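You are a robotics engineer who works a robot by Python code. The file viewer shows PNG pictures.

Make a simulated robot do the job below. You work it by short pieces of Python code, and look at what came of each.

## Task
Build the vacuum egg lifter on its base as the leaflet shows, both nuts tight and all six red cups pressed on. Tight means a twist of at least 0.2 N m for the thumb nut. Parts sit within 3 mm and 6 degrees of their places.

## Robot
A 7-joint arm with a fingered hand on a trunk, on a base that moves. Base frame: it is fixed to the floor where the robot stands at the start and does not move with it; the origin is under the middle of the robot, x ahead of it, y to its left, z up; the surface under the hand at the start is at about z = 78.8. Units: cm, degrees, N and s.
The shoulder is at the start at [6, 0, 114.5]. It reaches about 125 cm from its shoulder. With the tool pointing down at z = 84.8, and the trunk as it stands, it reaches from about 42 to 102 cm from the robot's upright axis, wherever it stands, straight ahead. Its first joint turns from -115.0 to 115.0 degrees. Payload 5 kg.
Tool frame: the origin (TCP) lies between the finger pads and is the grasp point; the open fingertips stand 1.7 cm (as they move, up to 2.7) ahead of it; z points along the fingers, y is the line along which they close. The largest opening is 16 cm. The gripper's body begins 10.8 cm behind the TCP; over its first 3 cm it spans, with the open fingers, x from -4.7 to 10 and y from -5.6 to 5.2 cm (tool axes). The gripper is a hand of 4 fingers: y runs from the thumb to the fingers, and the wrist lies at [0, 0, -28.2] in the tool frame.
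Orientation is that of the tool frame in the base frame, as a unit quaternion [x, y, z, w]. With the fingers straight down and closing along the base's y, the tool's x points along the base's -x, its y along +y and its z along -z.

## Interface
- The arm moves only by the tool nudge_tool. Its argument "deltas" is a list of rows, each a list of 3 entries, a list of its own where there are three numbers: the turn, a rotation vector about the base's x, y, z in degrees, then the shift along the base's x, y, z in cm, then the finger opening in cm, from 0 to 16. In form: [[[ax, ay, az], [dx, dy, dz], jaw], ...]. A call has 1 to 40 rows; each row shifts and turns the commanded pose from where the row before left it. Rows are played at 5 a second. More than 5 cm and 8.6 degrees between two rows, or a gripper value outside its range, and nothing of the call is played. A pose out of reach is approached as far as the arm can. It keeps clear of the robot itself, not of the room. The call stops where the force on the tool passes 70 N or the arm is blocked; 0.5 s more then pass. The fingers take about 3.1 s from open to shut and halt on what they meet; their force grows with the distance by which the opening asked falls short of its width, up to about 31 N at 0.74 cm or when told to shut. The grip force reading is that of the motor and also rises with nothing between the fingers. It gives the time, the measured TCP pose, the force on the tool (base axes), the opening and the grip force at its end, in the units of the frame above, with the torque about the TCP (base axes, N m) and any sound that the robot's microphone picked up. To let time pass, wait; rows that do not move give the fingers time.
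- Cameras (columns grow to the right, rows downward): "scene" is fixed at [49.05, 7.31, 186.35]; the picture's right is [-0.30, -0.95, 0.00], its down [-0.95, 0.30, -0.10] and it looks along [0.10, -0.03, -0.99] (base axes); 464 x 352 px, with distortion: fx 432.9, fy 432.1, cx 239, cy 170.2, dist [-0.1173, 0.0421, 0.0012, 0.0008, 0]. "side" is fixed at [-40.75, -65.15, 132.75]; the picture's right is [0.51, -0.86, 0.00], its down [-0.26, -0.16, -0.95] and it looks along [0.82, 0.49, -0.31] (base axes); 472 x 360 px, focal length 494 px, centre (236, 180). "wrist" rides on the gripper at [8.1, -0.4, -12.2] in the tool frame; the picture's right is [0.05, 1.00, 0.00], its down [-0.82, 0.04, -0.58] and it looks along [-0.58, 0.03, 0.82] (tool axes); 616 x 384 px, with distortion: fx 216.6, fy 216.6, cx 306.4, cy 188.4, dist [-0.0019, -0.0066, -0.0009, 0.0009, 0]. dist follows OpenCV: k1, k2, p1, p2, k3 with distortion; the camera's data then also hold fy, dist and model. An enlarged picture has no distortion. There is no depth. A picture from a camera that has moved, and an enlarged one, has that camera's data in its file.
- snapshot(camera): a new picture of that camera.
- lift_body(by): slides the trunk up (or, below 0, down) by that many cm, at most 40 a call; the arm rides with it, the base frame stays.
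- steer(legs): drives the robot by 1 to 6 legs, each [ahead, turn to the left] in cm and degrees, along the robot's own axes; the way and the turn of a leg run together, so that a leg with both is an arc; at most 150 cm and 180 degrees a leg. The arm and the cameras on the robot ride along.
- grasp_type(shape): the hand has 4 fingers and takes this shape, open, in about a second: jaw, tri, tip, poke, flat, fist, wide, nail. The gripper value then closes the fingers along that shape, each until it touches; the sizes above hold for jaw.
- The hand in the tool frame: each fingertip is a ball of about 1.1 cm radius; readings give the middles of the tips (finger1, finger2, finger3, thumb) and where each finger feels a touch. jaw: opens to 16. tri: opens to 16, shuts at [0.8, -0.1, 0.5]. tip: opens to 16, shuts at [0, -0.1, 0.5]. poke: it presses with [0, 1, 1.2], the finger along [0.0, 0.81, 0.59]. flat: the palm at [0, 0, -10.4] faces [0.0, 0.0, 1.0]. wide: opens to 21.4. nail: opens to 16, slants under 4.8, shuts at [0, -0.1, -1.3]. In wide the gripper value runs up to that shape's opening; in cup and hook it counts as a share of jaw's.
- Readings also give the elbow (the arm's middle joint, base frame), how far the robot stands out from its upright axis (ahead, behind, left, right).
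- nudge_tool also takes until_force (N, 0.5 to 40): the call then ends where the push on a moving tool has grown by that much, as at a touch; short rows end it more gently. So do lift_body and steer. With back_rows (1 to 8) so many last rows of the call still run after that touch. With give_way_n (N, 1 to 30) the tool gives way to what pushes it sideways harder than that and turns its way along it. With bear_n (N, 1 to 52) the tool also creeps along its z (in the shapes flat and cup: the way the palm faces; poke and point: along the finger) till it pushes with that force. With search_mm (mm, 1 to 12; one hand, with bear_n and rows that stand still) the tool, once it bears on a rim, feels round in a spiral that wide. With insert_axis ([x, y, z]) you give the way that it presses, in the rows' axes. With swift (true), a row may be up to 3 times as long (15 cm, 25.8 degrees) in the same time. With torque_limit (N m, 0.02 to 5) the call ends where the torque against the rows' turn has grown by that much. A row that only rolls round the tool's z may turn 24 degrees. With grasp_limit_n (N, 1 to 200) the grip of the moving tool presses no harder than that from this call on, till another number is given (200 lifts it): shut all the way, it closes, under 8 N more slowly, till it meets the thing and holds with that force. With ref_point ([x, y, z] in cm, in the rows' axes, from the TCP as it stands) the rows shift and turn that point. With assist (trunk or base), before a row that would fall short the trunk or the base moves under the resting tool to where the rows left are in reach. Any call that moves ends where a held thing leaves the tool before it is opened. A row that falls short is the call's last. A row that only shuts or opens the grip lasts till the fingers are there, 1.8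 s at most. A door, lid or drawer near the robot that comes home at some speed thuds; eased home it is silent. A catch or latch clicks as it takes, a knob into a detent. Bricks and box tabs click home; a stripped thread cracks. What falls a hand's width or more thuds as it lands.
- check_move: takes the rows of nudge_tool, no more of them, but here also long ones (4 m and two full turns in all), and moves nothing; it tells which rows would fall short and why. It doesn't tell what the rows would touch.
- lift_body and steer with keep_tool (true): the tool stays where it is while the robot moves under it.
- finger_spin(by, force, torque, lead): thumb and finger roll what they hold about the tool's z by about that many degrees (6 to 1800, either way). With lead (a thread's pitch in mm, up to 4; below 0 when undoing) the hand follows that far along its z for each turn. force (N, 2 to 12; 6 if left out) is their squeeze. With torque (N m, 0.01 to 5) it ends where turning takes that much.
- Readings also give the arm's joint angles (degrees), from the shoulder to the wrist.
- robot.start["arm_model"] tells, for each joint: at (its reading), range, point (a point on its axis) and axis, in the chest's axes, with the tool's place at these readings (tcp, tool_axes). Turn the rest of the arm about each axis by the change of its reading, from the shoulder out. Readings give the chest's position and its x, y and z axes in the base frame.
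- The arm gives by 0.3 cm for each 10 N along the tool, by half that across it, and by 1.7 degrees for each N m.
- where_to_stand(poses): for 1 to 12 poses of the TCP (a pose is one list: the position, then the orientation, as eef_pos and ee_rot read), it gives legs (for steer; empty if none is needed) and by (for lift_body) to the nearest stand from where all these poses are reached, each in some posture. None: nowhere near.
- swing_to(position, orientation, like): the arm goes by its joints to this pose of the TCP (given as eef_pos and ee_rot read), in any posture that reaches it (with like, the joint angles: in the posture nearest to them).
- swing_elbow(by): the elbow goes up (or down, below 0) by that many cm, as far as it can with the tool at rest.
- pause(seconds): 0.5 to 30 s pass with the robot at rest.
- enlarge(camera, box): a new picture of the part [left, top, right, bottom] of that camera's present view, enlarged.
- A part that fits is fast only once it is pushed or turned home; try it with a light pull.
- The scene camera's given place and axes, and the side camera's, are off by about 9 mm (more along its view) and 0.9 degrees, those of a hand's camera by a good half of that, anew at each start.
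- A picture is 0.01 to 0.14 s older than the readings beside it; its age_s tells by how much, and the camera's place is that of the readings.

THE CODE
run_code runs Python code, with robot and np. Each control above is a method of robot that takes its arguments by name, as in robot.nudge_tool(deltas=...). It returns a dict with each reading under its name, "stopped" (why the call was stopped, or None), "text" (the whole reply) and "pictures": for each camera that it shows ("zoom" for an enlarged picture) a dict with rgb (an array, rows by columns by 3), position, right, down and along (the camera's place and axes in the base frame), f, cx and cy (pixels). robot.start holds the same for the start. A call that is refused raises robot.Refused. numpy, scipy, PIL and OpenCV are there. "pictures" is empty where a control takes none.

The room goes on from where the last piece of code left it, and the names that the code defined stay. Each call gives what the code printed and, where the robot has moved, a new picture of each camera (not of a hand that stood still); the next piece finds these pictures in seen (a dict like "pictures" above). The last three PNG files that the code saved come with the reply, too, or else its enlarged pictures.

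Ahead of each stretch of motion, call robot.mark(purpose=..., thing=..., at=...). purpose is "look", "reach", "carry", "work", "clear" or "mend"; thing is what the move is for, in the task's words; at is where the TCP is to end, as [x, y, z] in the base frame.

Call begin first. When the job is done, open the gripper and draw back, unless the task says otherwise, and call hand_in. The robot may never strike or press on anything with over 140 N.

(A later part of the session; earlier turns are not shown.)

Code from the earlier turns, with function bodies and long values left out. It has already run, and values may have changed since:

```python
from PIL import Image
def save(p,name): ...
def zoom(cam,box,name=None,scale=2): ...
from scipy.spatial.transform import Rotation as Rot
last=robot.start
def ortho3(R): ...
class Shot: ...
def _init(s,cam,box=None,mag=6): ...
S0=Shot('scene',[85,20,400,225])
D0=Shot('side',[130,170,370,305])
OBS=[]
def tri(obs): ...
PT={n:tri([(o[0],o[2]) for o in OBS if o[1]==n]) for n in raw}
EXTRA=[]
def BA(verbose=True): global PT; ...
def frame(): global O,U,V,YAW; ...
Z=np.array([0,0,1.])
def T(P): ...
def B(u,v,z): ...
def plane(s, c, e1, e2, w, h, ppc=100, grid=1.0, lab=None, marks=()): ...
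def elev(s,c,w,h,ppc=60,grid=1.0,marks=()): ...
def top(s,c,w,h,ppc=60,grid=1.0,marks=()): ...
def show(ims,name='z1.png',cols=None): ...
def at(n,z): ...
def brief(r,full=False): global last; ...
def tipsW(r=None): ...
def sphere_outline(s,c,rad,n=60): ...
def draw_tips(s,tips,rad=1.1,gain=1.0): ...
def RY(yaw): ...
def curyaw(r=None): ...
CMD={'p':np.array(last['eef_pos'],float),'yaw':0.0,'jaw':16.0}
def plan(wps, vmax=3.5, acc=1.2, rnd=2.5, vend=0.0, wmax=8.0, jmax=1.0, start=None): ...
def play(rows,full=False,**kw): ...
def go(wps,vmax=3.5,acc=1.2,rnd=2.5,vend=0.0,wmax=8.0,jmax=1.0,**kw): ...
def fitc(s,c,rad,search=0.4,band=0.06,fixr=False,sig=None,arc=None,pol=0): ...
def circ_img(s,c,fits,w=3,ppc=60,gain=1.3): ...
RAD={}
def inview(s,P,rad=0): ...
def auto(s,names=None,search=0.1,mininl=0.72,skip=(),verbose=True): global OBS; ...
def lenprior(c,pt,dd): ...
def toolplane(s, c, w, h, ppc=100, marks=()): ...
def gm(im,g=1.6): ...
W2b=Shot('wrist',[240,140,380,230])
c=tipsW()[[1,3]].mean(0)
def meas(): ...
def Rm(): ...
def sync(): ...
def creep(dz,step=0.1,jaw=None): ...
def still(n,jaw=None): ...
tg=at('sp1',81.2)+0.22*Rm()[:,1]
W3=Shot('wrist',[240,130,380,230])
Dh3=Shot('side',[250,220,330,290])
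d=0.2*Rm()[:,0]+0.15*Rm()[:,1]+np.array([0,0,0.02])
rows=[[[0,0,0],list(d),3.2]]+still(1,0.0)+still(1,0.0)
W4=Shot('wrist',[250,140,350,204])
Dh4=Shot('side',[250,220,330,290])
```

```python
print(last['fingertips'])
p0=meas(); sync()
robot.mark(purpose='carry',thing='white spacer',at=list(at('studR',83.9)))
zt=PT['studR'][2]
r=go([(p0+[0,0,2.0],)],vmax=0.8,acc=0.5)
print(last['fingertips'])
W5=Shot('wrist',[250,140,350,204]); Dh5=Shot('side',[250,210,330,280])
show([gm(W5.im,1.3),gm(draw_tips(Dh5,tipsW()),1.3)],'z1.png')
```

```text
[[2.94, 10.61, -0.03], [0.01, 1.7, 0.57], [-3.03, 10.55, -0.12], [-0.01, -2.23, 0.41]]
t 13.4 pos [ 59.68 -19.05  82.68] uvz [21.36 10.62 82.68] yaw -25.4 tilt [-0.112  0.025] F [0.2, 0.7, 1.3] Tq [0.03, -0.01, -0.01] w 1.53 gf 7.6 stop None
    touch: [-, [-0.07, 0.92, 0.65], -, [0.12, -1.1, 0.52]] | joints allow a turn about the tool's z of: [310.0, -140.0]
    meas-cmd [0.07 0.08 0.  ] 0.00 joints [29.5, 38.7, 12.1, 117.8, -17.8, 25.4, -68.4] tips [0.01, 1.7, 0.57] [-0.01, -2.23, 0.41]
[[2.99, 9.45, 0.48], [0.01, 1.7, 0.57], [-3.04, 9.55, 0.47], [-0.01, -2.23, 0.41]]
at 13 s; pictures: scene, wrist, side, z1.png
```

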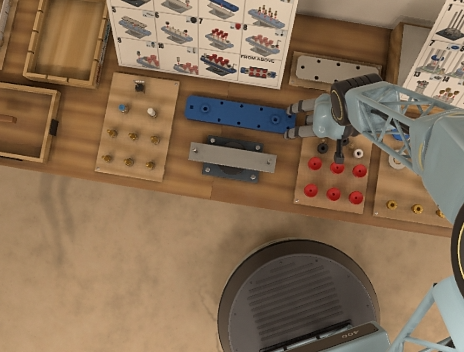

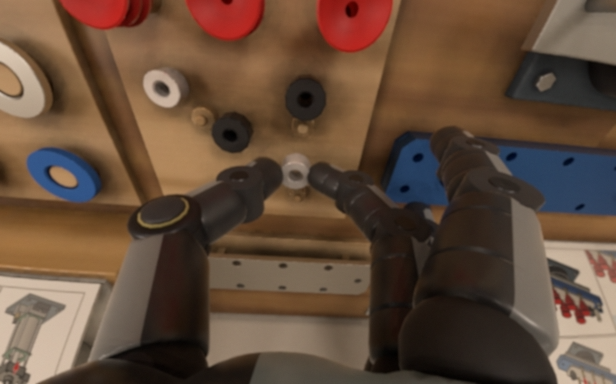

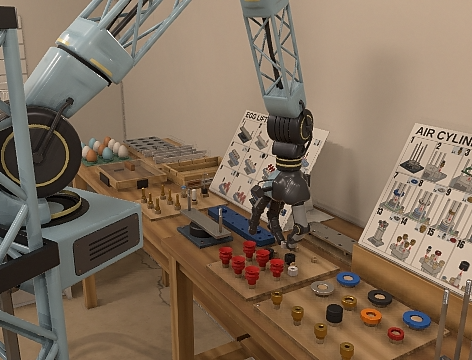

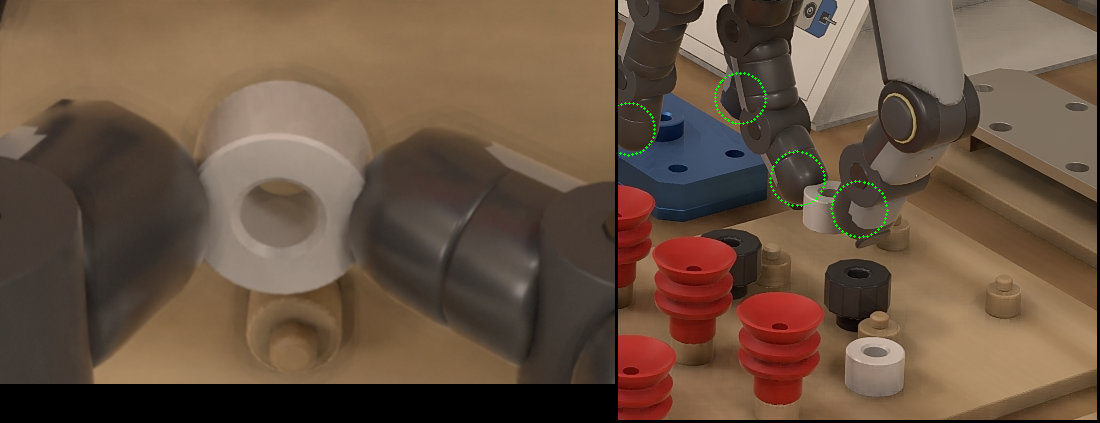

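```python
def held(s,zt,rad,xy0=(0,-0.3),search=0.4,**kw):
    # circle on a held part, at tool z = zt; gives tool coordinates
    c=s.tp+s.d[:3]+s.tR@np.array([xy0[0],xy0[1],zt])
    f=fitc(s,c,rad,search=search,**kw)
    if f is None: return None,None
    return (f['c']-s.tp-s.d[:3])@s.tR,f
for rad in (1.08,0.56):
    q,f=held(W5,0.34,rad); print(q,f['r'],f['inl'])
hp=q.copy()
sync(); p0=meas()
tg=at('studR',92.6)-RY(YAW).apply([hp[0],hp[1],0])
r=go([(p0+[0,0,7.5]+0.1*(tg-p0)*[1,1,0],),(tg+[0,0,0.8]-0.25*(tg-p0)*[1,1,0],),(tg,YAW)],vmax=3,rnd=4)
W6=Shot('wrist',[130,0,616,230]); Dh6=Shot('side',[185,160,262,240])
show([gm(W6.im[200:1300,600:1700],1.3),gm(Dh6.im,1.3)],'z1.png')
```

```text
[ 0.088 -0.532  0.34 ] 1.099325437316173 0.6388888888888888
[ 0.054 -0.541  0.34 ] 0.5593248499342001 0.7916666666666666
t 16.1 pos [56.16 -2.58 92.61] uvz [ 8.354 -0.081 92.61 ] yaw -27.2 tilt [-0.169  0.277] F [0.3, 0.6, 0.3] Tq [0.01, 0.0, 0.01] w 1.53 gf 8.2 stop None
    touch: [-, [0.01, 0.89, 0.61], -, [0.14, -1.12, 0.55]] | joints allow a turn about the tool's z of: [300.0, -170.0]
    meas-cmd [-0.166 -0.026  0.01 ] 0.20 joints [17.8, 24.1, 17.0, 127.1, -13.1, 30.5, -53.8] tips [0.01, 1.7, 0.57] [-0.01, -2.23, 0.41]
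at 16 s; pictures: scene, wrist, side, z1.png
```

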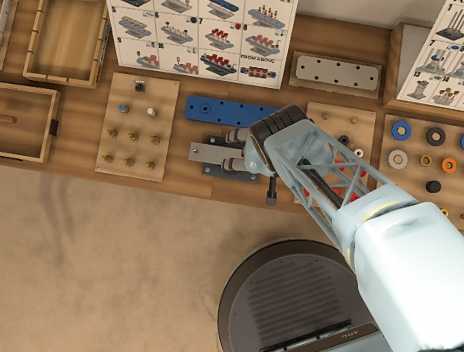

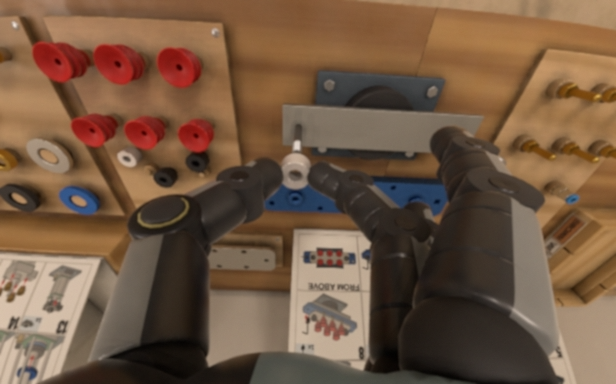

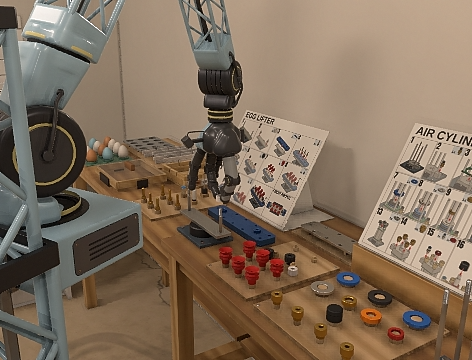

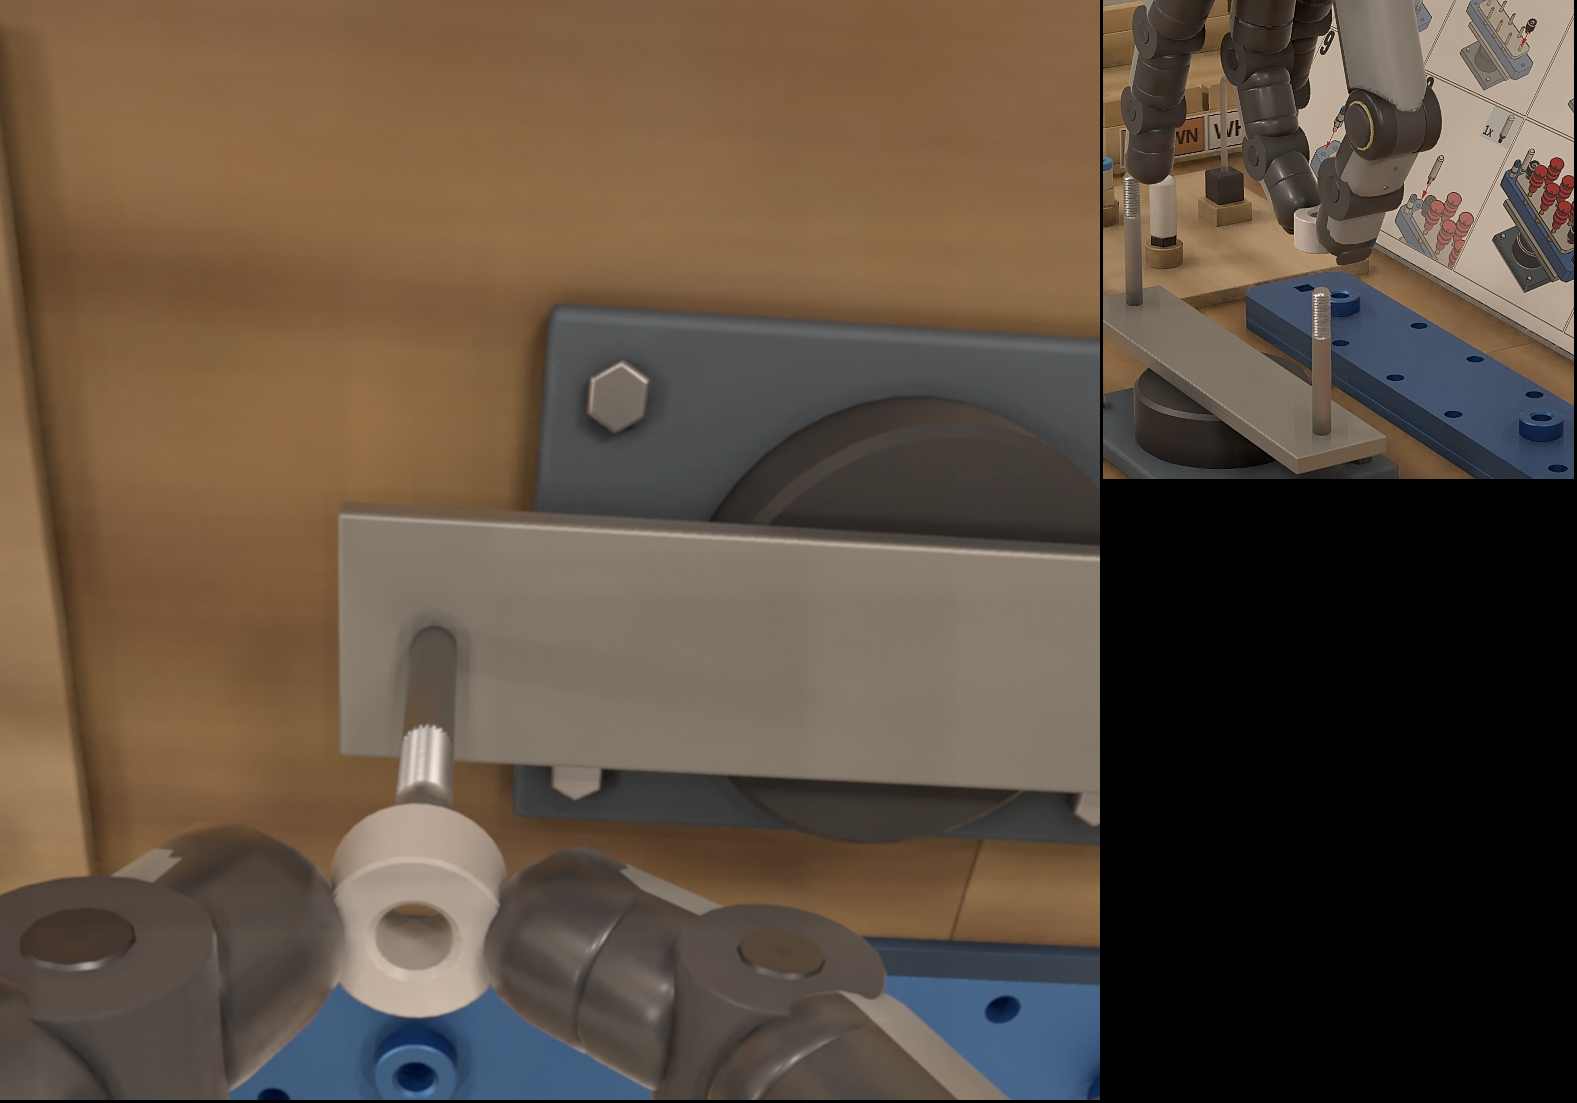

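```python
for n,uv in {'beamFR':(341,516),'beamBR':(341,753),'boltFR':(618,399)}.items(): OBS.append((W6,n,np.array(uv)+[600.5,200.5],1.5))
del RAD['sp1']
auto(W6,[n for n in RAD if n[0] in 'cn' or n in('bossR','bF3','bF2','bE2','sp2','gL','gB1','gF1')],search=0.3)
def zprior(c,pt,dd): return [(pt['sp2'][2]-80.25)/0.08]
EXTRA.append(zprior)
# the pinch's middle, from the spacer as held: the tips' readings put it at about y=-0.2
def pinchprior(c,pt,dd):
    P=W5.tp+W5.tR@np.array([0.0,-0.2,0.4]); uv=W5.projn(P,c['wrist'],np.zeros(6))*W5.f+[W5.cx,W5.cy]
    return (uv-uv5)/np.array([87*0.12,74*0.15])
uv5=f['uv'].copy(); EXTRA.append(pinchprior)
BA(); frame()
print(PT['studR'],PT['studL'],PT['beamFR'],PT['nR1'])
zs=meas()[2]-PT['sp2'][2]
zt=80.68-PT['sp2'][2]
for rad in (1.09,0.56):
    q,f=held(W6,zt,rad); print(q,f['c'],f['r'],f['inl'])
ff=fitc(W6,at('studR',PT['beamFR'][2]),0.4,search=0.1,arc=(90,220),fixr=True); print('foot',ff['c'],ff['inl'])
sc=f['c']
show([elev(Dh6,at('studR',90),5,7,120,0.5,[sc,sc-1.4*Z,PT['studR']]),gm(top(W6,at('studR',PT['beamFR'][2]),4,5,120,0.5,[at('studR',PT['beamFR'][2]),PT['studR'],ff['c']]),1.2)])
```

```text
wrist 16.1 ['nR2', 'cB1', 'cF1']
scene [1.283 0.049 0.403] [-1.306 -0.479  0.738] sd [0.188 0.202 0.132] [0.099 0.083 0.1  ]
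side [-0.21   0.196 -0.119] [ 0.293  0.184 -0.284] sd [0.242 0.111 0.169] [0.038 0.096 0.05 ]
wrist [0.606 0.035 0.023] [-0.42   0.09   0.107] sd [0.116 0.081 0.102] [0.065 0.071 0.09 ]
wrist 0.0 39 rms 1.15 [] [ 0.015 -0.012  0.044 -0.046  0.013  0.035]
side 0.0 52 rms 0.57 [] 
scene 0.0 55 rms 0.40 [] 
wrist 3.8 20 rms 0.24 [] [ 0.007 -0.016 -0.019  0.077 -0.02  -0.04 ]
wrist 5.9 8 rms 0.27 [] [-0.022  0.014  0.023 -0.051 -0.012 -0.015]
wrist 10.0 1 rms 0.05 [] [ 0.004 -0.005  0.003 -0.    -0.     0.   ]
wrist 16.1 6 rms 0.61 [] [-0.002  0.023 -0.06   0.015 -0.004  0.015]
sd of first point bB1 [0.109 0.102 0.082]
[56.142 -2.837 88.748] [64.259 12.77  88.744] [53.47  -3.302 82.362] [ 59.701 -32.154  78.9  ]
[-0.087 -0.269  0.413] [56.112 -2.834 92.136] 1.100094625449323 0.5972222222222222
[-0.141 -0.273  0.413] [56.158 -2.862 92.136] 0.5389718617631283 0.6111111111111112
foot [56.156 -2.85  82.362] 1.0
at 16 s; pictures: z1.png
```

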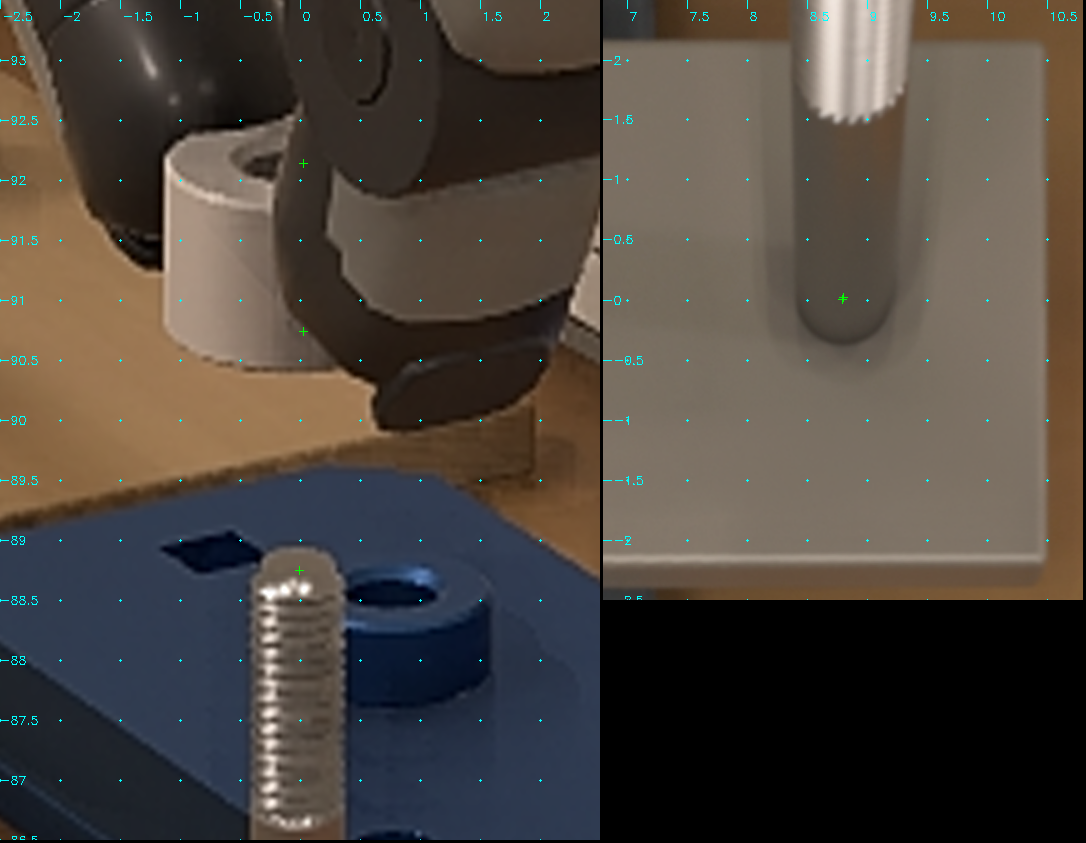

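```python
def dz_rows(segs,jaw=None):
    rows=[]
    for dz,st in segs: rows+=creep(dz,st,jaw)
    return rows
sync()
r=play(dz_rows([(-1.5,0.5),(-1.0,0.25),(-5.4,0.5),(-0.8,0.13)]),until_force=5)
Dh7=Shot('side',[185,190,262,250]); show(gm(Dh7.im,1.3))
```

```text
t 21.5 pos [56.11 -2.56 84.28] uvz [ 8.565 -0.156 84.28 ] yaw -27.4 tilt [0.166 0.195] F [-0.7, 0.3, 1.2] Tq [-0.01, 0.01, 0.01] w 1.52 gf 8.2 stop stopped in row 24: the force on the tool changed by as much as was asked; the commanded pose now lies on the row's line, as far along as the tool got
    touch: [-, [0.01, 0.9, 0.56], -, [0.14, -1.03, 0.53]] | joints allow a turn about the tool's z of: [300.0, -170.0] | stopped in row 24: the force on the tool changed by as much as was asked; the commanded pose now lies on the row's line, as far along as the tool got
    meas-cmd [0. 0. 0.] 0.00 joints [13.1, 33.1, 11.7, 127.6, -17.7, 20.6, -49.2] tips [0.01, 1.7, 0.57] [-0.01, -2.23, 0.41]
at 22 s; pictures: scene, wrist, side, z1.png
```

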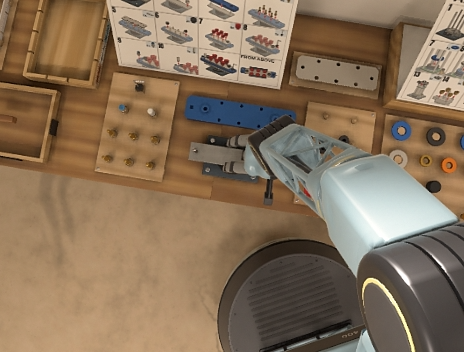

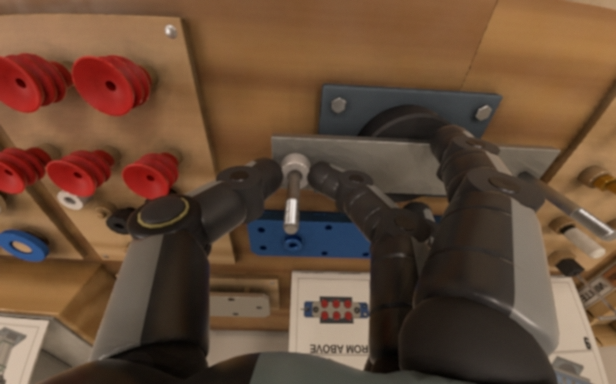

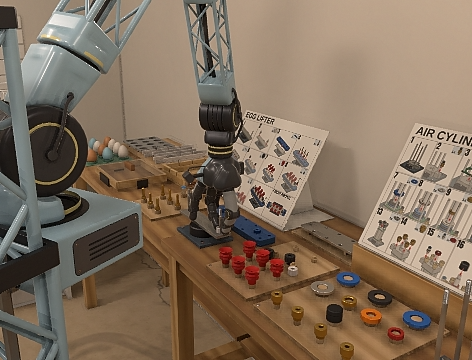

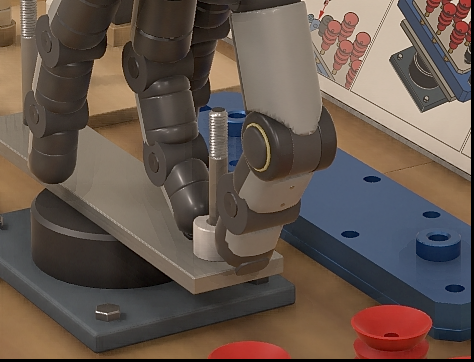

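```python
for n,a,b in [('ringB',(1938,688),(1309,648)),('ringG',(1921,864),(1155,702)),('brassN',(1887,1139),(883,741))]:
    PT[n]=tri([(S0,a),(D0,b)]); print(n,T(PT[n]))
PT['hook']=tri([(S0,(349.5,425.5)),(D0,(446.5,111.5))])
ZB=PT['sp2'][2]-1.4; ZT=PT['bE1'][2]-1.8; print('board',ZB,'table',ZT)
print('leaflet corners',T(tri([(S0,(1201,441)),(D0,(916,362))])),T(tri([(S0,(221,290)),(D0,(474,113))])))
Dl=Shot('side',[235,100,345,140]); Image.fromarray(Dl.im).save('z2.png')
print('block corner',T(tri([(S0,(1832,520)),(D0,(1338,443))])))
for n in ['sp2','nut1','nut2','pg1','pg2','pg3','pg4','cB1','cB2','cB3','cF1','cF3','npF1','npF3','npB1','npB3','fit','sil','hook','bossL','bossR','gL','gR','bE1','bE2','beamFR']: print(n,T(PT[n]),end='; ')
Sa=Shot('scene',[370,20,464,230],mag=4); show(top(Sa,B(42,12,80),22,40,25,2),'z1.png')
```

```text
ringB [40.253 13.592 80.304]
ringG [40.439  6.227 80.395]
brassN [39.958 -5.157 82.079]
board 78.86667160783053 table 78.0983881467111
leaflet corners [ 8.948 19.5   78.608] [-33.072  19.46   78.533]
block corner [34.365 19.323 84.416]
sp2 [30.566  6.151 80.267]; nut1 [21.485  5.861 81.064]; nut2 [26.33   8.572 81.058]; pg1 [21.492 14.143 80.309]; pg2 [28.495 14.134 80.294]; pg3 [21.481  8.001 80.311]; pg4 [28.518  7.966 80.31 ]; cB1 [19.783  1.489 83.194]; cB2 [25.287  1.493 83.195]; cB3 [30.783  1.49  83.197]; cF1 [19.796 -5.009 83.193]; cF3 [30.792 -5.001 83.194]; npF1 [-30.796  -5.029  83.547]; npF3 [-19.833  -4.983  83.545]; npB1 [-30.843   1.493  83.546]; npB3 [-19.855   1.525  83.537]; fit [-29.003   7.975  82.327]; sil [-21.403   7.908  83.576]; hook [-25.726  13.797  81.705]; bossL [-8.72  11.091 80.648]; bossR [ 8.875 11.121 80.659]; gL [13.679 25.465 80.706]; gR [31.267 25.473 80.691]; bE1 [12.366 12.633 79.898]; bE2 [12.368  9.634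 79.898]; beamFR [10.441 -2.156 82.362];
at 22 s; pictures: z2.png, z1.png
```

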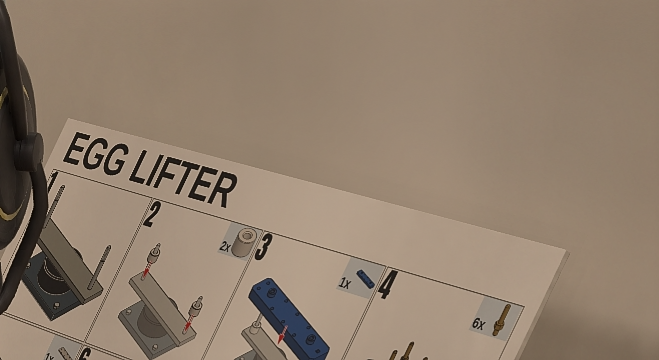

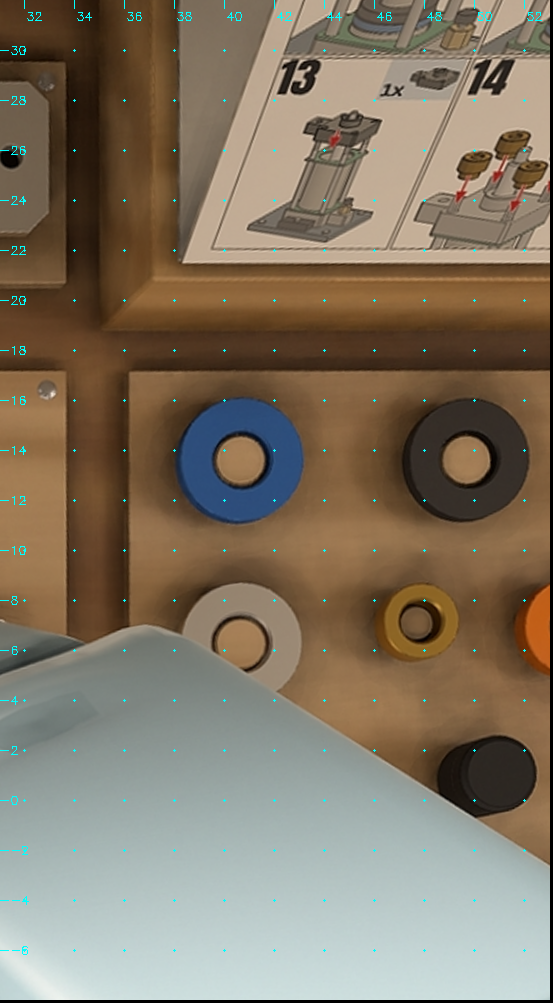

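```python
p,d=Dl.ray(np.array([566.,250])); q=p+d*((8.95-T(p)[0])/(d@U)); LT=T(q); print('leaflet top',LT)
def cyl(n,r,zt=None,zb=70): t=T(PT[n]); return ('c',t[0],t[1],r,t[2] if zt is None else zt,zb)
def box(u0,u1,v0,v1,zt,zb=70): return ('b',(u0+u1)/2,(v0+v1)/2,((u1-u0)/2,(v1-v0)/2),zt,zb)
WORLD={}
for n in ['nut1','nut2']: WORLD[n]=cyl(n,1.3)
for n in ['cB1','cB2','cB3','cF1','cF2','cF3']: WORLD[n]=cyl(n,1.6,zb=80.7)
for n,r_ in [('pg1',.63),('pg2',.63),('pg3',.75),('pg4',.75)]: WORLD[n]=cyl(n,r_,ZB+1.0); WORLD[n+'p']=cyl(n,0.3)
for n in ['npF1','npF2','npF3','npB1','npB2','npB3']: WORLD[n]=cyl(n,0.42); WORLD[n+'h']=cyl(n,1.0,ZB+1.05)
WORLD['fit']=cyl('fit',0.75); WORLD['sil']=cyl('sil',0.72); WORLD['hook']=cyl('hook',1.1); WORLD['hookrod']=box(-26,-23,13.6,14,87,86.4); WORLD['hookrod2']=cyl('hook',0.2,87)
WORLD['ringB']=cyl('ringB',2.5); WORLD['ringG']=cyl('ringG',2.5); WORLD['brassN']=cyl('brassN',1.2)
WORLD['ringK']=('c',49.6,13.6,2.5,80.5,70); WORLD['ringY']=('c',47.6,7.1,1.6,80.5,70); WORLD['knob']=('c',49.7,0.8,1.6,82.5,70)
WORLD['blue']=box(-13.9,14.1,8.1,14.1,79.9); WORLD['bossL']=cyl('bossL',1); WORLD['bossR']=cyl('bossR',1)
WORLD['beam']=box(-10.5,10.5,-2.15,2.15,82.36); WORLD['ped']=('c',0,0,4,81.6,70); WORLD['basepl']=box(-7,7,-5,5,79.4)
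WORLD['studL']=cyl('studL',0.4); WORLD['studR']=cyl('studR',0.4)
WORLD['grey']=box(12,33,22.45,28.45,80.7); WORLD['block']=box(34.3,80,19.3,50,84.5)
WORLD['leaf']=('l',-33.1,9.0,19.5,78.6); WORLD['leaf2']=('l',35.3,80,20.5,84.5)
def sdist(ob,P):
    if ob[0]=='l':
        dv,dz=LT[1]-19.5,LT[2]-78.6; L=np.hypot(dv,dz); dv/=L; dz/=L
        a=(P[:,1]-ob[3])*dv+(P[:,2]-ob[4])*dz; nrm=-(P[:,1]-ob[3])*dz+(P[:,2]-ob[4])*dv
        e=np.stack([np.maximum(ob[1]-P[:,0],P[:,0]-ob[2]),np.maximum(-a,a-L),nrm],1)
    else:
        zz=np.maximum(P[:,2]-ob[4],ob[5]-P[:,2])
        if ob[0]=='c': e=np.stack([np.hypot(P[:,0]-ob[1],P[:,1]-ob[2])-ob[3],zz],1)
        else: e=np.stack([abs(P[:,0]-ob[1])-ob[3][0],abs(P[:,1]-ob[2])-ob[3][1],zz],1)
    return np.linalg.norm(np.maximum(e,0),axis=1)+np.minimum(e.max(1),0)
def chain(pts,rads,name,n=4):
    out=[]
    for i in range(len(pts)-1):
        for t in np.linspace(0,1,n+1): out.append((np.array(pts[i])*(1-t)+np.array(pts[i+1])*t,rads[i]*(1-t)+rads[i+1]*t,name))
    return out
def hand(g,idle=(0,1)):
    h=g/2; s=[]
    s+=chain([(0,h+1.1,0.6),(0,h+2.8,-1.0),(0,h*0.6+5.0,-4.6),(0,4,-10.8)],[1.1,1.3,1.4,1.4],'finger')
    s+=chain([(0,-h-1.3,0.45),(0,-h-2.9,-1.3),(0,-h*0.6-5.3,-4.9),(0,-3.8,-11)],[1.3,1.5,1.7,1.6],'thumb')
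    for x in(-3,3):
        for k in np.linspace(idle[0],idle[1],3):
            tip=np.array([x,12.5,-1.45])*(1-k)+np.array([x,9.5,0.5])*k
            s+=chain([tip,tip+(np.array([0,-1.3,-1.9])*(1-k)+np.array([0,-0.5,-2.3])*k),(x,4,-10.8)],[1.1,1.25,1.3],'idle')
    s+=[(np.array([8.5,-0.4,-12.8]),2.0,'cam')]+[(np.array([x,y,-14]),3.2,'palm') for x in(-2,2) for y in(-2.5,2.5)]+[(np.array([0,0,z]),4.5,'wrist') for z in(-20,-25,-30)]
    return np.array([a[0] for a in s]),np.array([a[1] for a in s]),[a[2] for a in s]
def clear(uvz,rel,g,skip=(),idle=(0,1),world=None,k=2):
    # rel: yaw relative to the table (0: fingers' side to the left, camera toward the robot)
    C,r,nm=hand(g,idle); P=T(B(*uvz)+RY(YAW+rel).apply(C)); out=[]
    for n,ob in (world or WORLD).items():
        if n in skip: continue
        d=sdist(ob,P)-r; j=d.argmin(); out.append((round(float(d[j]),2),n,nm[j]))
    return sorted(out)[:k]
t=T(PT['sp2'])
for rel in range(-180,181,10): print(rel,clear((t[0],t[1],80.68),rel,3.0,k=3))
```

```text
leaflet top [  8.95   34.343 104.613]
-180 [(-0.65, 'ringG', 'idle'), (-0.22, 'nut2', 'thumb'), (-0.03, 'pg4', 'thumb')]
-170 [(-1.32, 'ringG', 'idle'), (-0.64, 'ringB', 'idle'), (0.4, 'pg4', 'thumb')]
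-160 [(-1.32, 'ringG', 'idle'), (-1.22, 'ringB', 'idle'), (-0.21, 'cB2', 'thumb')]
-150 [(-1.32, 'ringG', 'idle'), (-0.82, 'cB2', 'thumb'), (-0.64, 'ringB', 'idle')]
-140 [(-1.0, 'cB2', 'thumb'), (-0.21, 'ringB', 'idle'), (0.14, 'ringG', 'idle')]
-130 [(-1.15, 'ringB', 'idle'), (-0.91, 'cB2', 'thumb'), (0.16, 'cB3', 'thumb')]
-120 [(-1.15, 'ringB', 'idle'), (-0.54, 'cB3', 'thumb'), (-0.42, 'cB2', 'thumb')]
-110 [(-1.3, 'cB3', 'thumb'), (0.05, 'ringB', 'idle'), (0.37, 'cB2', 'thumb')]
-100 [(-2.07, 'cB3', 'thumb'), (0.26, 'block', 'idle'), (0.35, 'pg2', 'idle')]
-90 [(-2.72, 'cB3', 'thumb'), (-0.12, 'block', 'idle'), (0.09, 'pg2', 'idle')]
-80 [(-2.46, 'cB3', 'thumb'), (-0.07, 'pg4', 'finger'), (0.36, 'pg4p', 'finger')]
-70 [(-1.71, 'cB3', 'thumb'), (-0.49, 'pg4', 'finger'), (-0.08, 'pg4p', 'finger')]
-60 [(-0.94, 'cB3', 'thumb'), (-0.86, 'pg4', 'finger'), (-0.53, 'pg4p', 'finger')]
-50 [(-0.98, 'pg4p', 'finger'), (-0.89, 'pg4', 'finger'), (-0.68, 'nut2', 'finger')]
-40 [(-1.25, 'pg4p', 'finger'), (-1.03, 'nut2', 'finger'), (-0.89, 'pg4', 'finger')]
-30 [(-1.07, 'nut2', 'finger'), (-0.89, 'pg4', 'finger'), (-0.85, 'pg4p', 'finger')]
-20 [(-1.42, 'nut1', 'idle'), (-1.03, 'nut2', 'finger'), (-0.77, 'pg4', 'finger')]
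-10 [(-1.2, 'nut1', 'idle'), (-0.71, 'nut2', 'finger'), (-0.36, 'pg4', 'finger')]
0 [(-1.1, 'cB1', 'idle'), (-0.53, 'pg3', 'idle'), (-0.18, 'pg3p', 'idle')]
10 [(-2.03, 'cB1', 'idle'), (-0.72, 'pg3', 'idle'), (-0.69, 'nut1', 'idle')]
20 [(-1.52, 'nut1', 'idle'), (-0.46, 'cB1', 'idle'), (-0.37, 'cB2', 'idle')]
30 [(-1.12, 'cB1', 'idle'), (-0.62, 'cB2', 'finger'), (-0.62, 'nut1', 'idle')]
40 [(-2.12, 'cB1', 'idle'), (-0.9, 'cB2', 'finger'), (-0.54, 'cF2', 'idle')]
50 [(-2.12, 'cF2', 'idle'), (-0.74, 'cB2', 'finger'), (-0.55, 'cB1', 'idle')]
60 [(-0.74, 'cF2', 'idle'), (-0.4, 'cB2', 'idle'), (-0.35, 'cB3', 'finger')]
70 [(-1.74, 'cF3', 'idle'), (-1.1, 'cB3', 'finger'), (-0.88, 'cF2', 'idle')]
80 [(-2.05, 'cF2', 'idle'), (-1.89, 'cB3', 'finger'), (-1.88, 'cF3', 'idle')]
90 [(-2.28, 'cB3', 'finger'), (-0.43, 'cF2', 'idle'), (0.04, 'cF3', 'idle')]
100 [(-2.22, 'cB3', 'finger'), (-1.43, 'cF3', 'idle'), (-0.17, 'pg4', 'thumb')]
110 [(-2.16, 'cF3', 'idle'), (-1.51, 'cB3', 'finger'), (-0.59, 'pg4', 'thumb')]
120 [(-0.91, 'pg4', 'thumb'), (-0.75, 'cB3', 'finger'), (-0.71, 'pg4p', 'thumb')]
130 [(-1.19, 'pg4p', 'thumb'), (-0.94, 'pg4', 'thumb'), (-0.76, 'nut2', 'thumb')]
140 [(-1.38, 'pg4p', 'thumb'), (-1.21, 'nut2', 'thumb'), (-0.94, 'pg4', 'thumb')]
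150 [(-1.35, 'nut2', 'thumb'), (-1.32, 'ringG', 'idle'), (-1.04, 'pg4p', 'thumb')]
160 [(-1.32, 'ringG', 'idle'), (-1.23, 'nut2', 'thumb'), (-0.84, 'pg4', 'thumb')]
170 [(-1.32, 'ringG', 'idle'), (-0.79, 'nut2', 'thumb'), (-0.46, 'pg4', 'thumb')]
180 [(-0.65, 'ringG', 'idle'), (-0.22, 'nut2', 'thumb'), (-0.03, 'pg4', 'thumb')]
at 22 s; pictures: none, as the robot has not moved
```

```python
def tool_of(s,uv,x):
    p,d=s.ray(np.array(uv,float)); a=(p-s.tp-s.d[:3])@s.tR; b=d@s.tR; return a+b*(x-a[0])/b[0]
print('finger DIP',(tri([(W3,(783,298)),(Dh3,(130,104))])-W3.tp)@W3.tR)
for nm,uv,x in [('thumb IP',(255,160),1.3),('thumb MP',(294,107),1.6),('f DIP',(130,104),1.1)]: print(nm,tool_of(Dh3,uv,x))
for nm,uv in [('thumb IP',(228,175.5)),('thumb MP',(150.5,214.5)),('f DIP',(371,180.5))]:
    uv=(np.array(uv)-[306.4,188.4])*6+[W3.cx,W3.cy]
    print(nm,[tool_of(W3,uv,x) for x in(1.0,1.3,1.6)])
print('disc top/bottom',tool_of(W3,(783,250),1.1),tool_of(W3,(678,290),1.1))
robot.mark(purpose='clear',thing='white spacer',at=list(meas()+[0,0,7.5]))
r=play(still(3,0.0),grasp_limit_n=2.5); print(r['fingertips'])
```

```text
finger DIP [ 1.079  4.301 -1.395]
thumb IP [ 1.3   -3.966 -2.174]
thumb MP [ 1.6   -6.416 -5.423]
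f DIP [ 1.1    4.243 -1.43 ]
thumb IP [array([ 1.   , -4.174, -1.434]), array([ 1.3  , -3.993, -1.896]), array([ 1.6  , -3.811, -2.359])]
thumb MP [array([ 1.   , -6.641, -4.959]), array([ 1.3  , -6.354, -5.272]), array([ 1.6  , -6.067, -5.584])]
f DIP [array([ 1.   ,  4.389, -1.322]), array([ 1.3  ,  4.206, -1.79 ]), array([ 1.6  ,  4.022, -2.257])]
disc top/bottom [ 1.1    4.547 -0.432] [ 1.1    3.265 -1.314]
t 22.6 pos [56.11 -2.57 84.3 ] uvz [ 8.574 -0.152 84.3  ] yaw -27.4 tilt [0.193 0.307] F [-0.5, -0.5, 2.3] Tq [0.01, -0.02, 0.01] w 1.57 gf 2.8 stop None
    mean force: [-0.23, -0.01, 1.32] | touch: [-, [-0.05, 1.1, 0.9], -, [0.11, -1.13, 0.55]] | joints allow a turn about the tool's z of: [300.0, -170.0]
    meas-cmd [ 0.   -0.01  0.02] -0.00 joints [13.1, 33.1, 11.7, 127.6, -17.7, 20.6, -49.3] tips [-0.01, 1.8, 0.62] [-0.01, -2.23, 0.41]
[[3.09, 10.69, -0.19], [-0.01, 1.8, 0.62], [-2.97, 10.7, -0.19], [-0.01, -2.23, 0.41]]
at 23 s; pictures: scene, wrist, side
```

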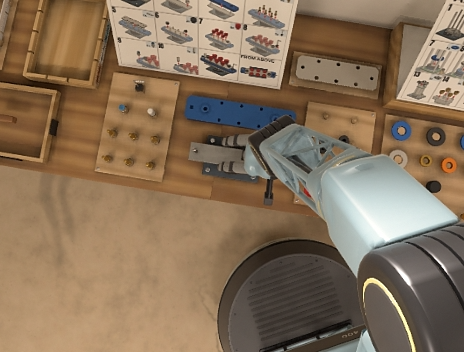

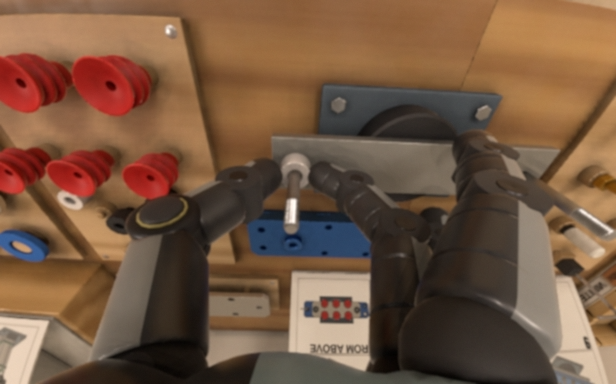

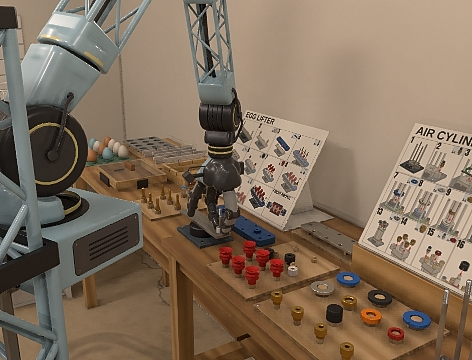

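```python
def hand(g,idle=(0,1)):
    h=g/2; s=[]
    s+=chain([(0,h+1.1,0.6),(0,h+2.7,-1.4),(0,h*0.6+5.0,-5.0),(0,4,-10.8)],[1.1,1.2,1.35,1.4],'finger')
    s+=chain([(0,-h-1.3,0.45),(0,-h-2.4,-2.0),(0,-h*0.6-5.4,-5.3),(0,-3.8,-11)],[1.3,1.45,1.7,1.6],'thumb')
    for x in(-3,3):
        for k in np.linspace(idle[0],idle[1],3):
            tip=np.array([x,12.5,-1.45])*(1-k)+np.array([x,9.5,0.5])*k
            s+=chain([tip,tip+(np.array([0,-1.5,-1.9])*(1-k)+np.array([0,-0.7,-2.3])*k),(x,4,-10.8)],[1.1,1.2,1.3],'idle')
    s+=[(np.array([8.5,-0.4,-12.8]),2.0,'cam')]+[(np.array([x,y,-14]),3.2,'palm') for x in(-2,2) for y in(-2.5,2.5)]+[(np.array([0,0,z]),4.5,'wrist') for z in(-20,-25,-30)]
    return np.array([a[0] for a in s]),np.array([a[1] for a in s]),[a[2] for a in s]
print('check sp1',clear((21.57,10.8,80.69),2,3.28,k=3,idle=(0,0)))
t=T(PT['sp2'])
for rel in list(range(-12,34,2))+list(range(-186,-160,2)): print(rel,clear((t[0],t[1],80.7),rel,2.8,k=3,idle=(0,0.5)))
for n,sk in(('nut1',['nut1']),('nut2',['nut2'])):
    t=T(PT[n]); W={k:v for k,v in WORLD.items() if k not in('blue','bossL','bossR','grey')}
    res=[(clear((t[0],t[1],81.0),rel,3.2,skip=sk,world=W,idle=(0,0.8)),rel) for rel in range(-180,180,5)]
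    print(n,[(rel,c[0]) for c,rel in res if c[0][0]>0.1])
```

```text
check sp1 [(0.06, 'nut2', 'thumb'), (0.83, 'bossR', 'idle'), (1.14, 'blue', 'idle')]
-12 [(-0.46, 'nut2', 'finger'), (-0.45, 'pg4', 'finger'), (-0.12, 'nut1', 'idle')]
-10 [(-0.39, 'nut2', 'finger'), (-0.37, 'pg4', 'finger'), (-0.06, 'nut1', 'idle')]
-8 [(-0.3, 'nut2', 'finger'), (-0.29, 'pg4', 'finger'), (0.05, 'nut1', 'idle')]
-6 [(-0.2, 'nut2', 'finger'), (-0.2, 'pg4', 'finger'), (-0.01, 'cB1', 'idle')]
-4 [(-0.36, 'cB1', 'idle'), (-0.12, 'pg4', 'finger'), (-0.1, 'nut2', 'finger')]
-2 [(-0.73, 'cB1', 'idle'), (-0.04, 'pg4', 'finger'), (0.01, 'nut2', 'finger')]
0 [(-1.11, 'cB1', 'idle'), (0.05, 'pg4', 'finger'), (0.12, 'nut2', 'finger')]
2 [(-1.46, 'cB1', 'idle'), (0.13, 'pg4', 'finger'), (0.24, 'nut2', 'finger')]
4 [(-1.76, 'cB1', 'idle'), (0.21, 'pg4', 'finger'), (0.36, 'nut2', 'finger')]
6 [(-2.16, 'cB1', 'idle'), (0.29, 'pg4', 'finger'), (0.48, 'nut2', 'finger')]
8 [(-2.16, 'cB1', 'idle'), (0.36, 'nut1', 'idle'), (0.37, 'pg4', 'finger')]
10 [(-2.16, 'cB1', 'idle'), (0.17, 'nut1', 'idle'), (0.46, 'pg4', 'finger')]
12 [(-2.04, 'cB1', 'idle'), (0.03, 'nut1', 'idle'), (0.54, 'pg4', 'finger')]
14 [(-1.63, 'cB1', 'idle'), (-0.07, 'nut1', 'idle'), (0.62, 'pg4', 'finger')]
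16 [(-1.24, 'cB1', 'idle'), (-0.13, 'nut1', 'idle'), (0.59, 'cB2', 'finger')]
18 [(-0.85, 'cB1', 'idle'), (-0.14, 'nut1', 'idle'), (0.45, 'cB2', 'finger')]
20 [(-0.44, 'cB1', 'idle'), (-0.1, 'nut1', 'idle'), (0.31, 'cB2', 'finger')]
22 [(-0.03, 'cB1', 'idle'), (-0.02, 'nut1', 'idle'), (0.18, 'cB2', 'finger')]
24 [(0.06, 'cB2', 'finger'), (0.1, 'nut1', 'idle'), (0.12, 'cB1', 'idle')]
26 [(-0.29, 'cB1', 'idle'), (-0.04, 'cB2', 'finger'), (0.27, 'nut1', 'idle')]
28 [(-0.7, 'cB1', 'idle'), (-0.14, 'cB2', 'finger'), (0.18, 'cF1', 'idle')]
30 [(-1.1, 'cB1', 'idle'), (-0.22, 'cB2', 'finger'), (0.03, 'cF1', 'idle')]
32 [(-1.47, 'cB1', 'idle'), (-0.29, 'cB2', 'finger'), (-0.04, 'cF1', 'idle')]
-186 [(-0.32, 'ringG', 'idle'), (-0.31, 'pg4', 'thumb'), (-0.28, 'nut2', 'thumb')]
-184 [(-0.32, 'ringG', 'idle'), (-0.23, 'pg4', 'thumb'), (-0.19, 'nut2', 'thumb')]
-182 [(-0.26, 'ringG', 'idle'), (-0.14, 'pg4', 'thumb'), (-0.1, 'nut2', 'thumb')]
-180 [(-0.1, 'ringG', 'idle'), (-0.06, 'pg4', 'thumb'), (0.0, 'nut2', 'thumb')]
-178 [(-0.2, 'ringG', 'idle'), (0.02, 'pg4', 'thumb'), (0.1, 'nut2', 'thumb')]
-176 [(-0.31, 'ringG', 'idle'), (0.11, 'pg4', 'thumb'), (0.21, 'nut2', 'thumb')]
-174 [(-0.32, 'ringG', 'idle'), (0.18, 'ringB', 'idle'), (0.19, 'pg4', 'thumb')]
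-172 [(-0.32, 'ringG', 'idle'), (-0.07, 'ringB', 'idle'), (0.28, 'pg4', 'thumb')]
-170 [(-0.32, 'ringG', 'idle'), (-0.22, 'ringB', 'idle'), (0.36, 'pg4', 'thumb')]
-168 [(-0.32, 'ringG', 'idle'), (-0.23, 'ringB', 'idle'), (0.44, 'pg4', 'thumb')]
-166 [(-0.32, 'ringG', 'idle'), (-0.23, 'ringB', 'idle'), (0.52, 'pg4', 'thumb')]
-164 [(-0.32, 'ringG', 'idle'), (-0.23, 'ringB', 'idle'), (0.48, 'cB2', 'thumb')]
-162 [(-0.32, 'ringG', 'idle'), (-0.23, 'ringB', 'idle'), (0.36, 'cB2', 'thumb')]
nut1 [(-170, (0.11, 'nut2', 'finger')), (-15, (0.25, 'cB2', 'thumb')), (-10, (0.63, 'cB2', 'thumb')), (-5, (0.54, 'beam', 'idle'))]
nut2 [(-130, (0.13, 'nut1', 'thumb')), (-125, (0.35, 'nut1', 'thumb')), (-120, (0.3, 'block', 'idle')), (-80, (0.16, 'cB2', 'thumb')), (-75, (0.45, 'cB2', 'thumb')), (-70, (0.52, 'pg4', 'thumb')), (-65, (0.34, 'pg4', 'thumb')), (-60, (0.16, 'pg4', 'thumb'))]
at 23 s; pictures: none, as the robot has not moved
```

```python
def RT(rel,tilt=0,roll=0): return RY(YAW+rel)*Rot.from_euler('y',tilt,degrees=True)*Rot.from_euler('x',roll,degrees=True)
def clear2(pin,R,g,skip=(),idle=(0,1),world=None,k=2):
    # pin: world place of the pinch point (tool z=0.5)
    C,r,nm=hand(g,idle); P=T(pin+R.apply(C-[0,0,0.5])); out=[]
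    for n,ob in (world or WORLD).items():
        if n in skip: continue
        d=sdist(ob,P)-r; j=d.argmin(); out.append((round(float(d[j]),2),n,nm[j]))
    return sorted(out)[:k]
res=[]
for tilt in range(-35,36,5):
    b=max([(clear2(at('sp2',80.2),RT(rel,tilt),2.8,idle=(0,0.5),k=3),rel) for rel in range(-10,34,2)],key=lambda a:a[0][0][0])
    print(tilt,b,'hand leans to',T(O-RT(b[1],tilt).apply([0,0,1])))
```

```text
-35 ([(-1.1, 'cB2', 'finger'), (-0.95, 'cB1', 'idle'), (0.49, 'pg4', 'finger')], 12) hand leans to [ 0.119 -0.561  0.819]
-30 ([(-0.92, 'cB2', 'finger'), (-0.82, 'cB1', 'idle'), (0.57, 'pg4', 'finger')], 14) hand leans to [ 0.121 -0.485  0.866]
-25 ([(-0.59, 'cB1', 'idle'), (-0.41, 'pg4', 'finger'), (-0.14, 'nut1', 'idle')], -10) hand leans to [-0.073 -0.416  0.906]
-20 ([(-0.4, 'pg4', 'finger'), (-0.26, 'cB1', 'idle'), (-0.18, 'nut1', 'idle')], -10) hand leans to [-0.059 -0.337  0.94 ]
-15 ([(-0.39, 'pg4', 'finger'), (-0.19, 'nut1', 'idle'), (-0.17, 'nut2', 'finger')], -10) hand leans to [-0.045 -0.255  0.966]
-10 ([(-0.18, 'cB1', 'idle'), (-0.17, 'cB2', 'finger'), (0.13, 'nut1', 'idle')], 20) hand leans to [ 0.059 -0.163  0.985]
-5 ([(-0.04, 'cB2', 'finger'), (0.13, 'cB1', 'idle'), (0.14, 'nut1', 'idle')], 22) hand leans to [ 0.033 -0.081  0.996]
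0 ([(0.06, 'cB2', 'finger'), (0.1, 'nut1', 'idle'), (0.12, 'cB1', 'idle')], 24) hand leans to [0. 0. 1.]
5 ([(-0.03, 'nut1', 'idle'), (0.12, 'cB1', 'idle'), (0.28, 'cB2', 'finger')], 24) hand leans to [-0.035  0.08   0.996]
10 ([(-0.06, 'nut1', 'idle'), (-0.03, 'cB1', 'idle'), (0.36, 'cB2', 'finger')], 26) hand leans to [-0.076  0.156  0.985]
15 ([(-0.21, 'nut1', 'idle'), (0.04, 'cB1', 'idle'), (0.5, 'cB2', 'idle')], 26) hand leans to [-0.113  0.233  0.966]
20 ([(-0.31, 'cB1', 'idle'), (-0.27, 'nut1', 'idle'), (0.52, 'cB2', 'idle')], 28) hand leans to [-0.161  0.302  0.94 ]
25 ([(-0.42, 'nut1', 'idle'), (-0.19, 'cB1', 'idle'), (0.6, 'cB2', 'idle')], 28) hand leans to [-0.198  0.373  0.906]
30 ([(-0.53, 'cB1', 'idle'), (-0.46, 'nut2', 'finger'), (0.18, 'pg4', 'finger')], 2) hand leans to [-0.017  0.5    0.866]
35 ([(-0.54, 'cB1', 'idle'), (-0.42, 'nut1', 'idle'), (0.65, 'cB2', 'idle')], 32) hand leans to [-0.304  0.486  0.819]
at 23 s; pictures: none, as the robot has not moved
```

```python
def pathclear(Q,skip=(),idle=(0,0),extra=None):
    worst=[]
    for a,b in zip(Q[:-1],Q[1:]):
        for t in(0.5,1):
            q=a*(1-t)+b*t; c=clear(T(q[:3]),q[3]-YAW,max(q[4],0.8),skip=skip,idle=idle,k=1)[0]; worst.append((c,T(q[:3]).round(1)))
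    return sorted(worst,key=lambda a:a[0][0])[:2]
r=play(still(2,2.8))
sync(); p0=meas()
tg=at('sp2',85.6)+RY(YAW+23.5).apply([0,0.15,0])
wps=[(p0+[0,0,7.8],),(tg+[0,0,5.5]+0.12*(p0-tg)*[1,1,0],YAW+22),(tg,YAW+23.5)]
rows,Q=plan(wps,vmax=3.2,rnd=2.5); print(len(rows),pathclear(Q,skip=['beam']))
robot.mark(purpose='reach',thing='second white spacer',at=list(at('sp2',80.7)))
r=play(rows)
W7=Shot('wrist',[200,0,560,230]); Sh7=Shot('scene',[290,120,390,200])
auto(W7,[n for n in RAD if n[0] in 'cn' or n in('sp2','bE1','bE2')],search=0.3)
show([draw_tips(Sh7,tipsW(),1.0,1.3)],'z1.png')
```

```text
t 24.3 pos [56.12 -2.56 84.25] uvz [ 8.56  -0.147 84.25 ] yaw -27.4 tilt [0.193 0.307] F [0.2, 0.1, -0.2] Tq [0.01, 0.01, 0.02] w 3.09 gf 0.0 stop None
    mean force: [-0.1, 0.01, 1.13] | joints allow a turn about the tool's z of: [300.0, -170.0]
    meas-cmd [ 0.01  0.   -0.03] -0.00 joints [13.1, 33.2, 11.7, 127.6, -17.7, 20.6, -49.2] tips [0.02, 2.75, 0.53] [-0.03, -2.58, 0.48]
14 [((0.77, 'studR', 'thumb'), array([ 8.6, -0.1, 84.6])), ((0.77, 'studR', 'thumb'), array([ 8.6, -0.1, 85. ]))]
t 27.6 pos [ 51.71 -24.79  85.52] uvz [30.317  6.197 85.52 ] yaw -4.0 tilt [-0.119 -0.111] F [0.2, 0.3, -1.1] Tq [0.0, -0.01, 0.0] w 2.87 gf 0.0 stop None
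    joints allow a turn about the tool's z of: [350.0, -120.0]
    meas-cmd [ 0.145  0.049 -0.08 ] -0.03 joints [43.5, 33.3, 17.5, 125.2, -23.6, 24.5, -93.0] tips [0.0, 2.46, 0.62] [-0.03, -2.58, 0.48]
wrist 27.6 ['sp2', 'cB1', 'cB2', 'cB3', 'cF1', 'cF2']
at 28 s; pictures: scene, wrist, side, z1.png
```

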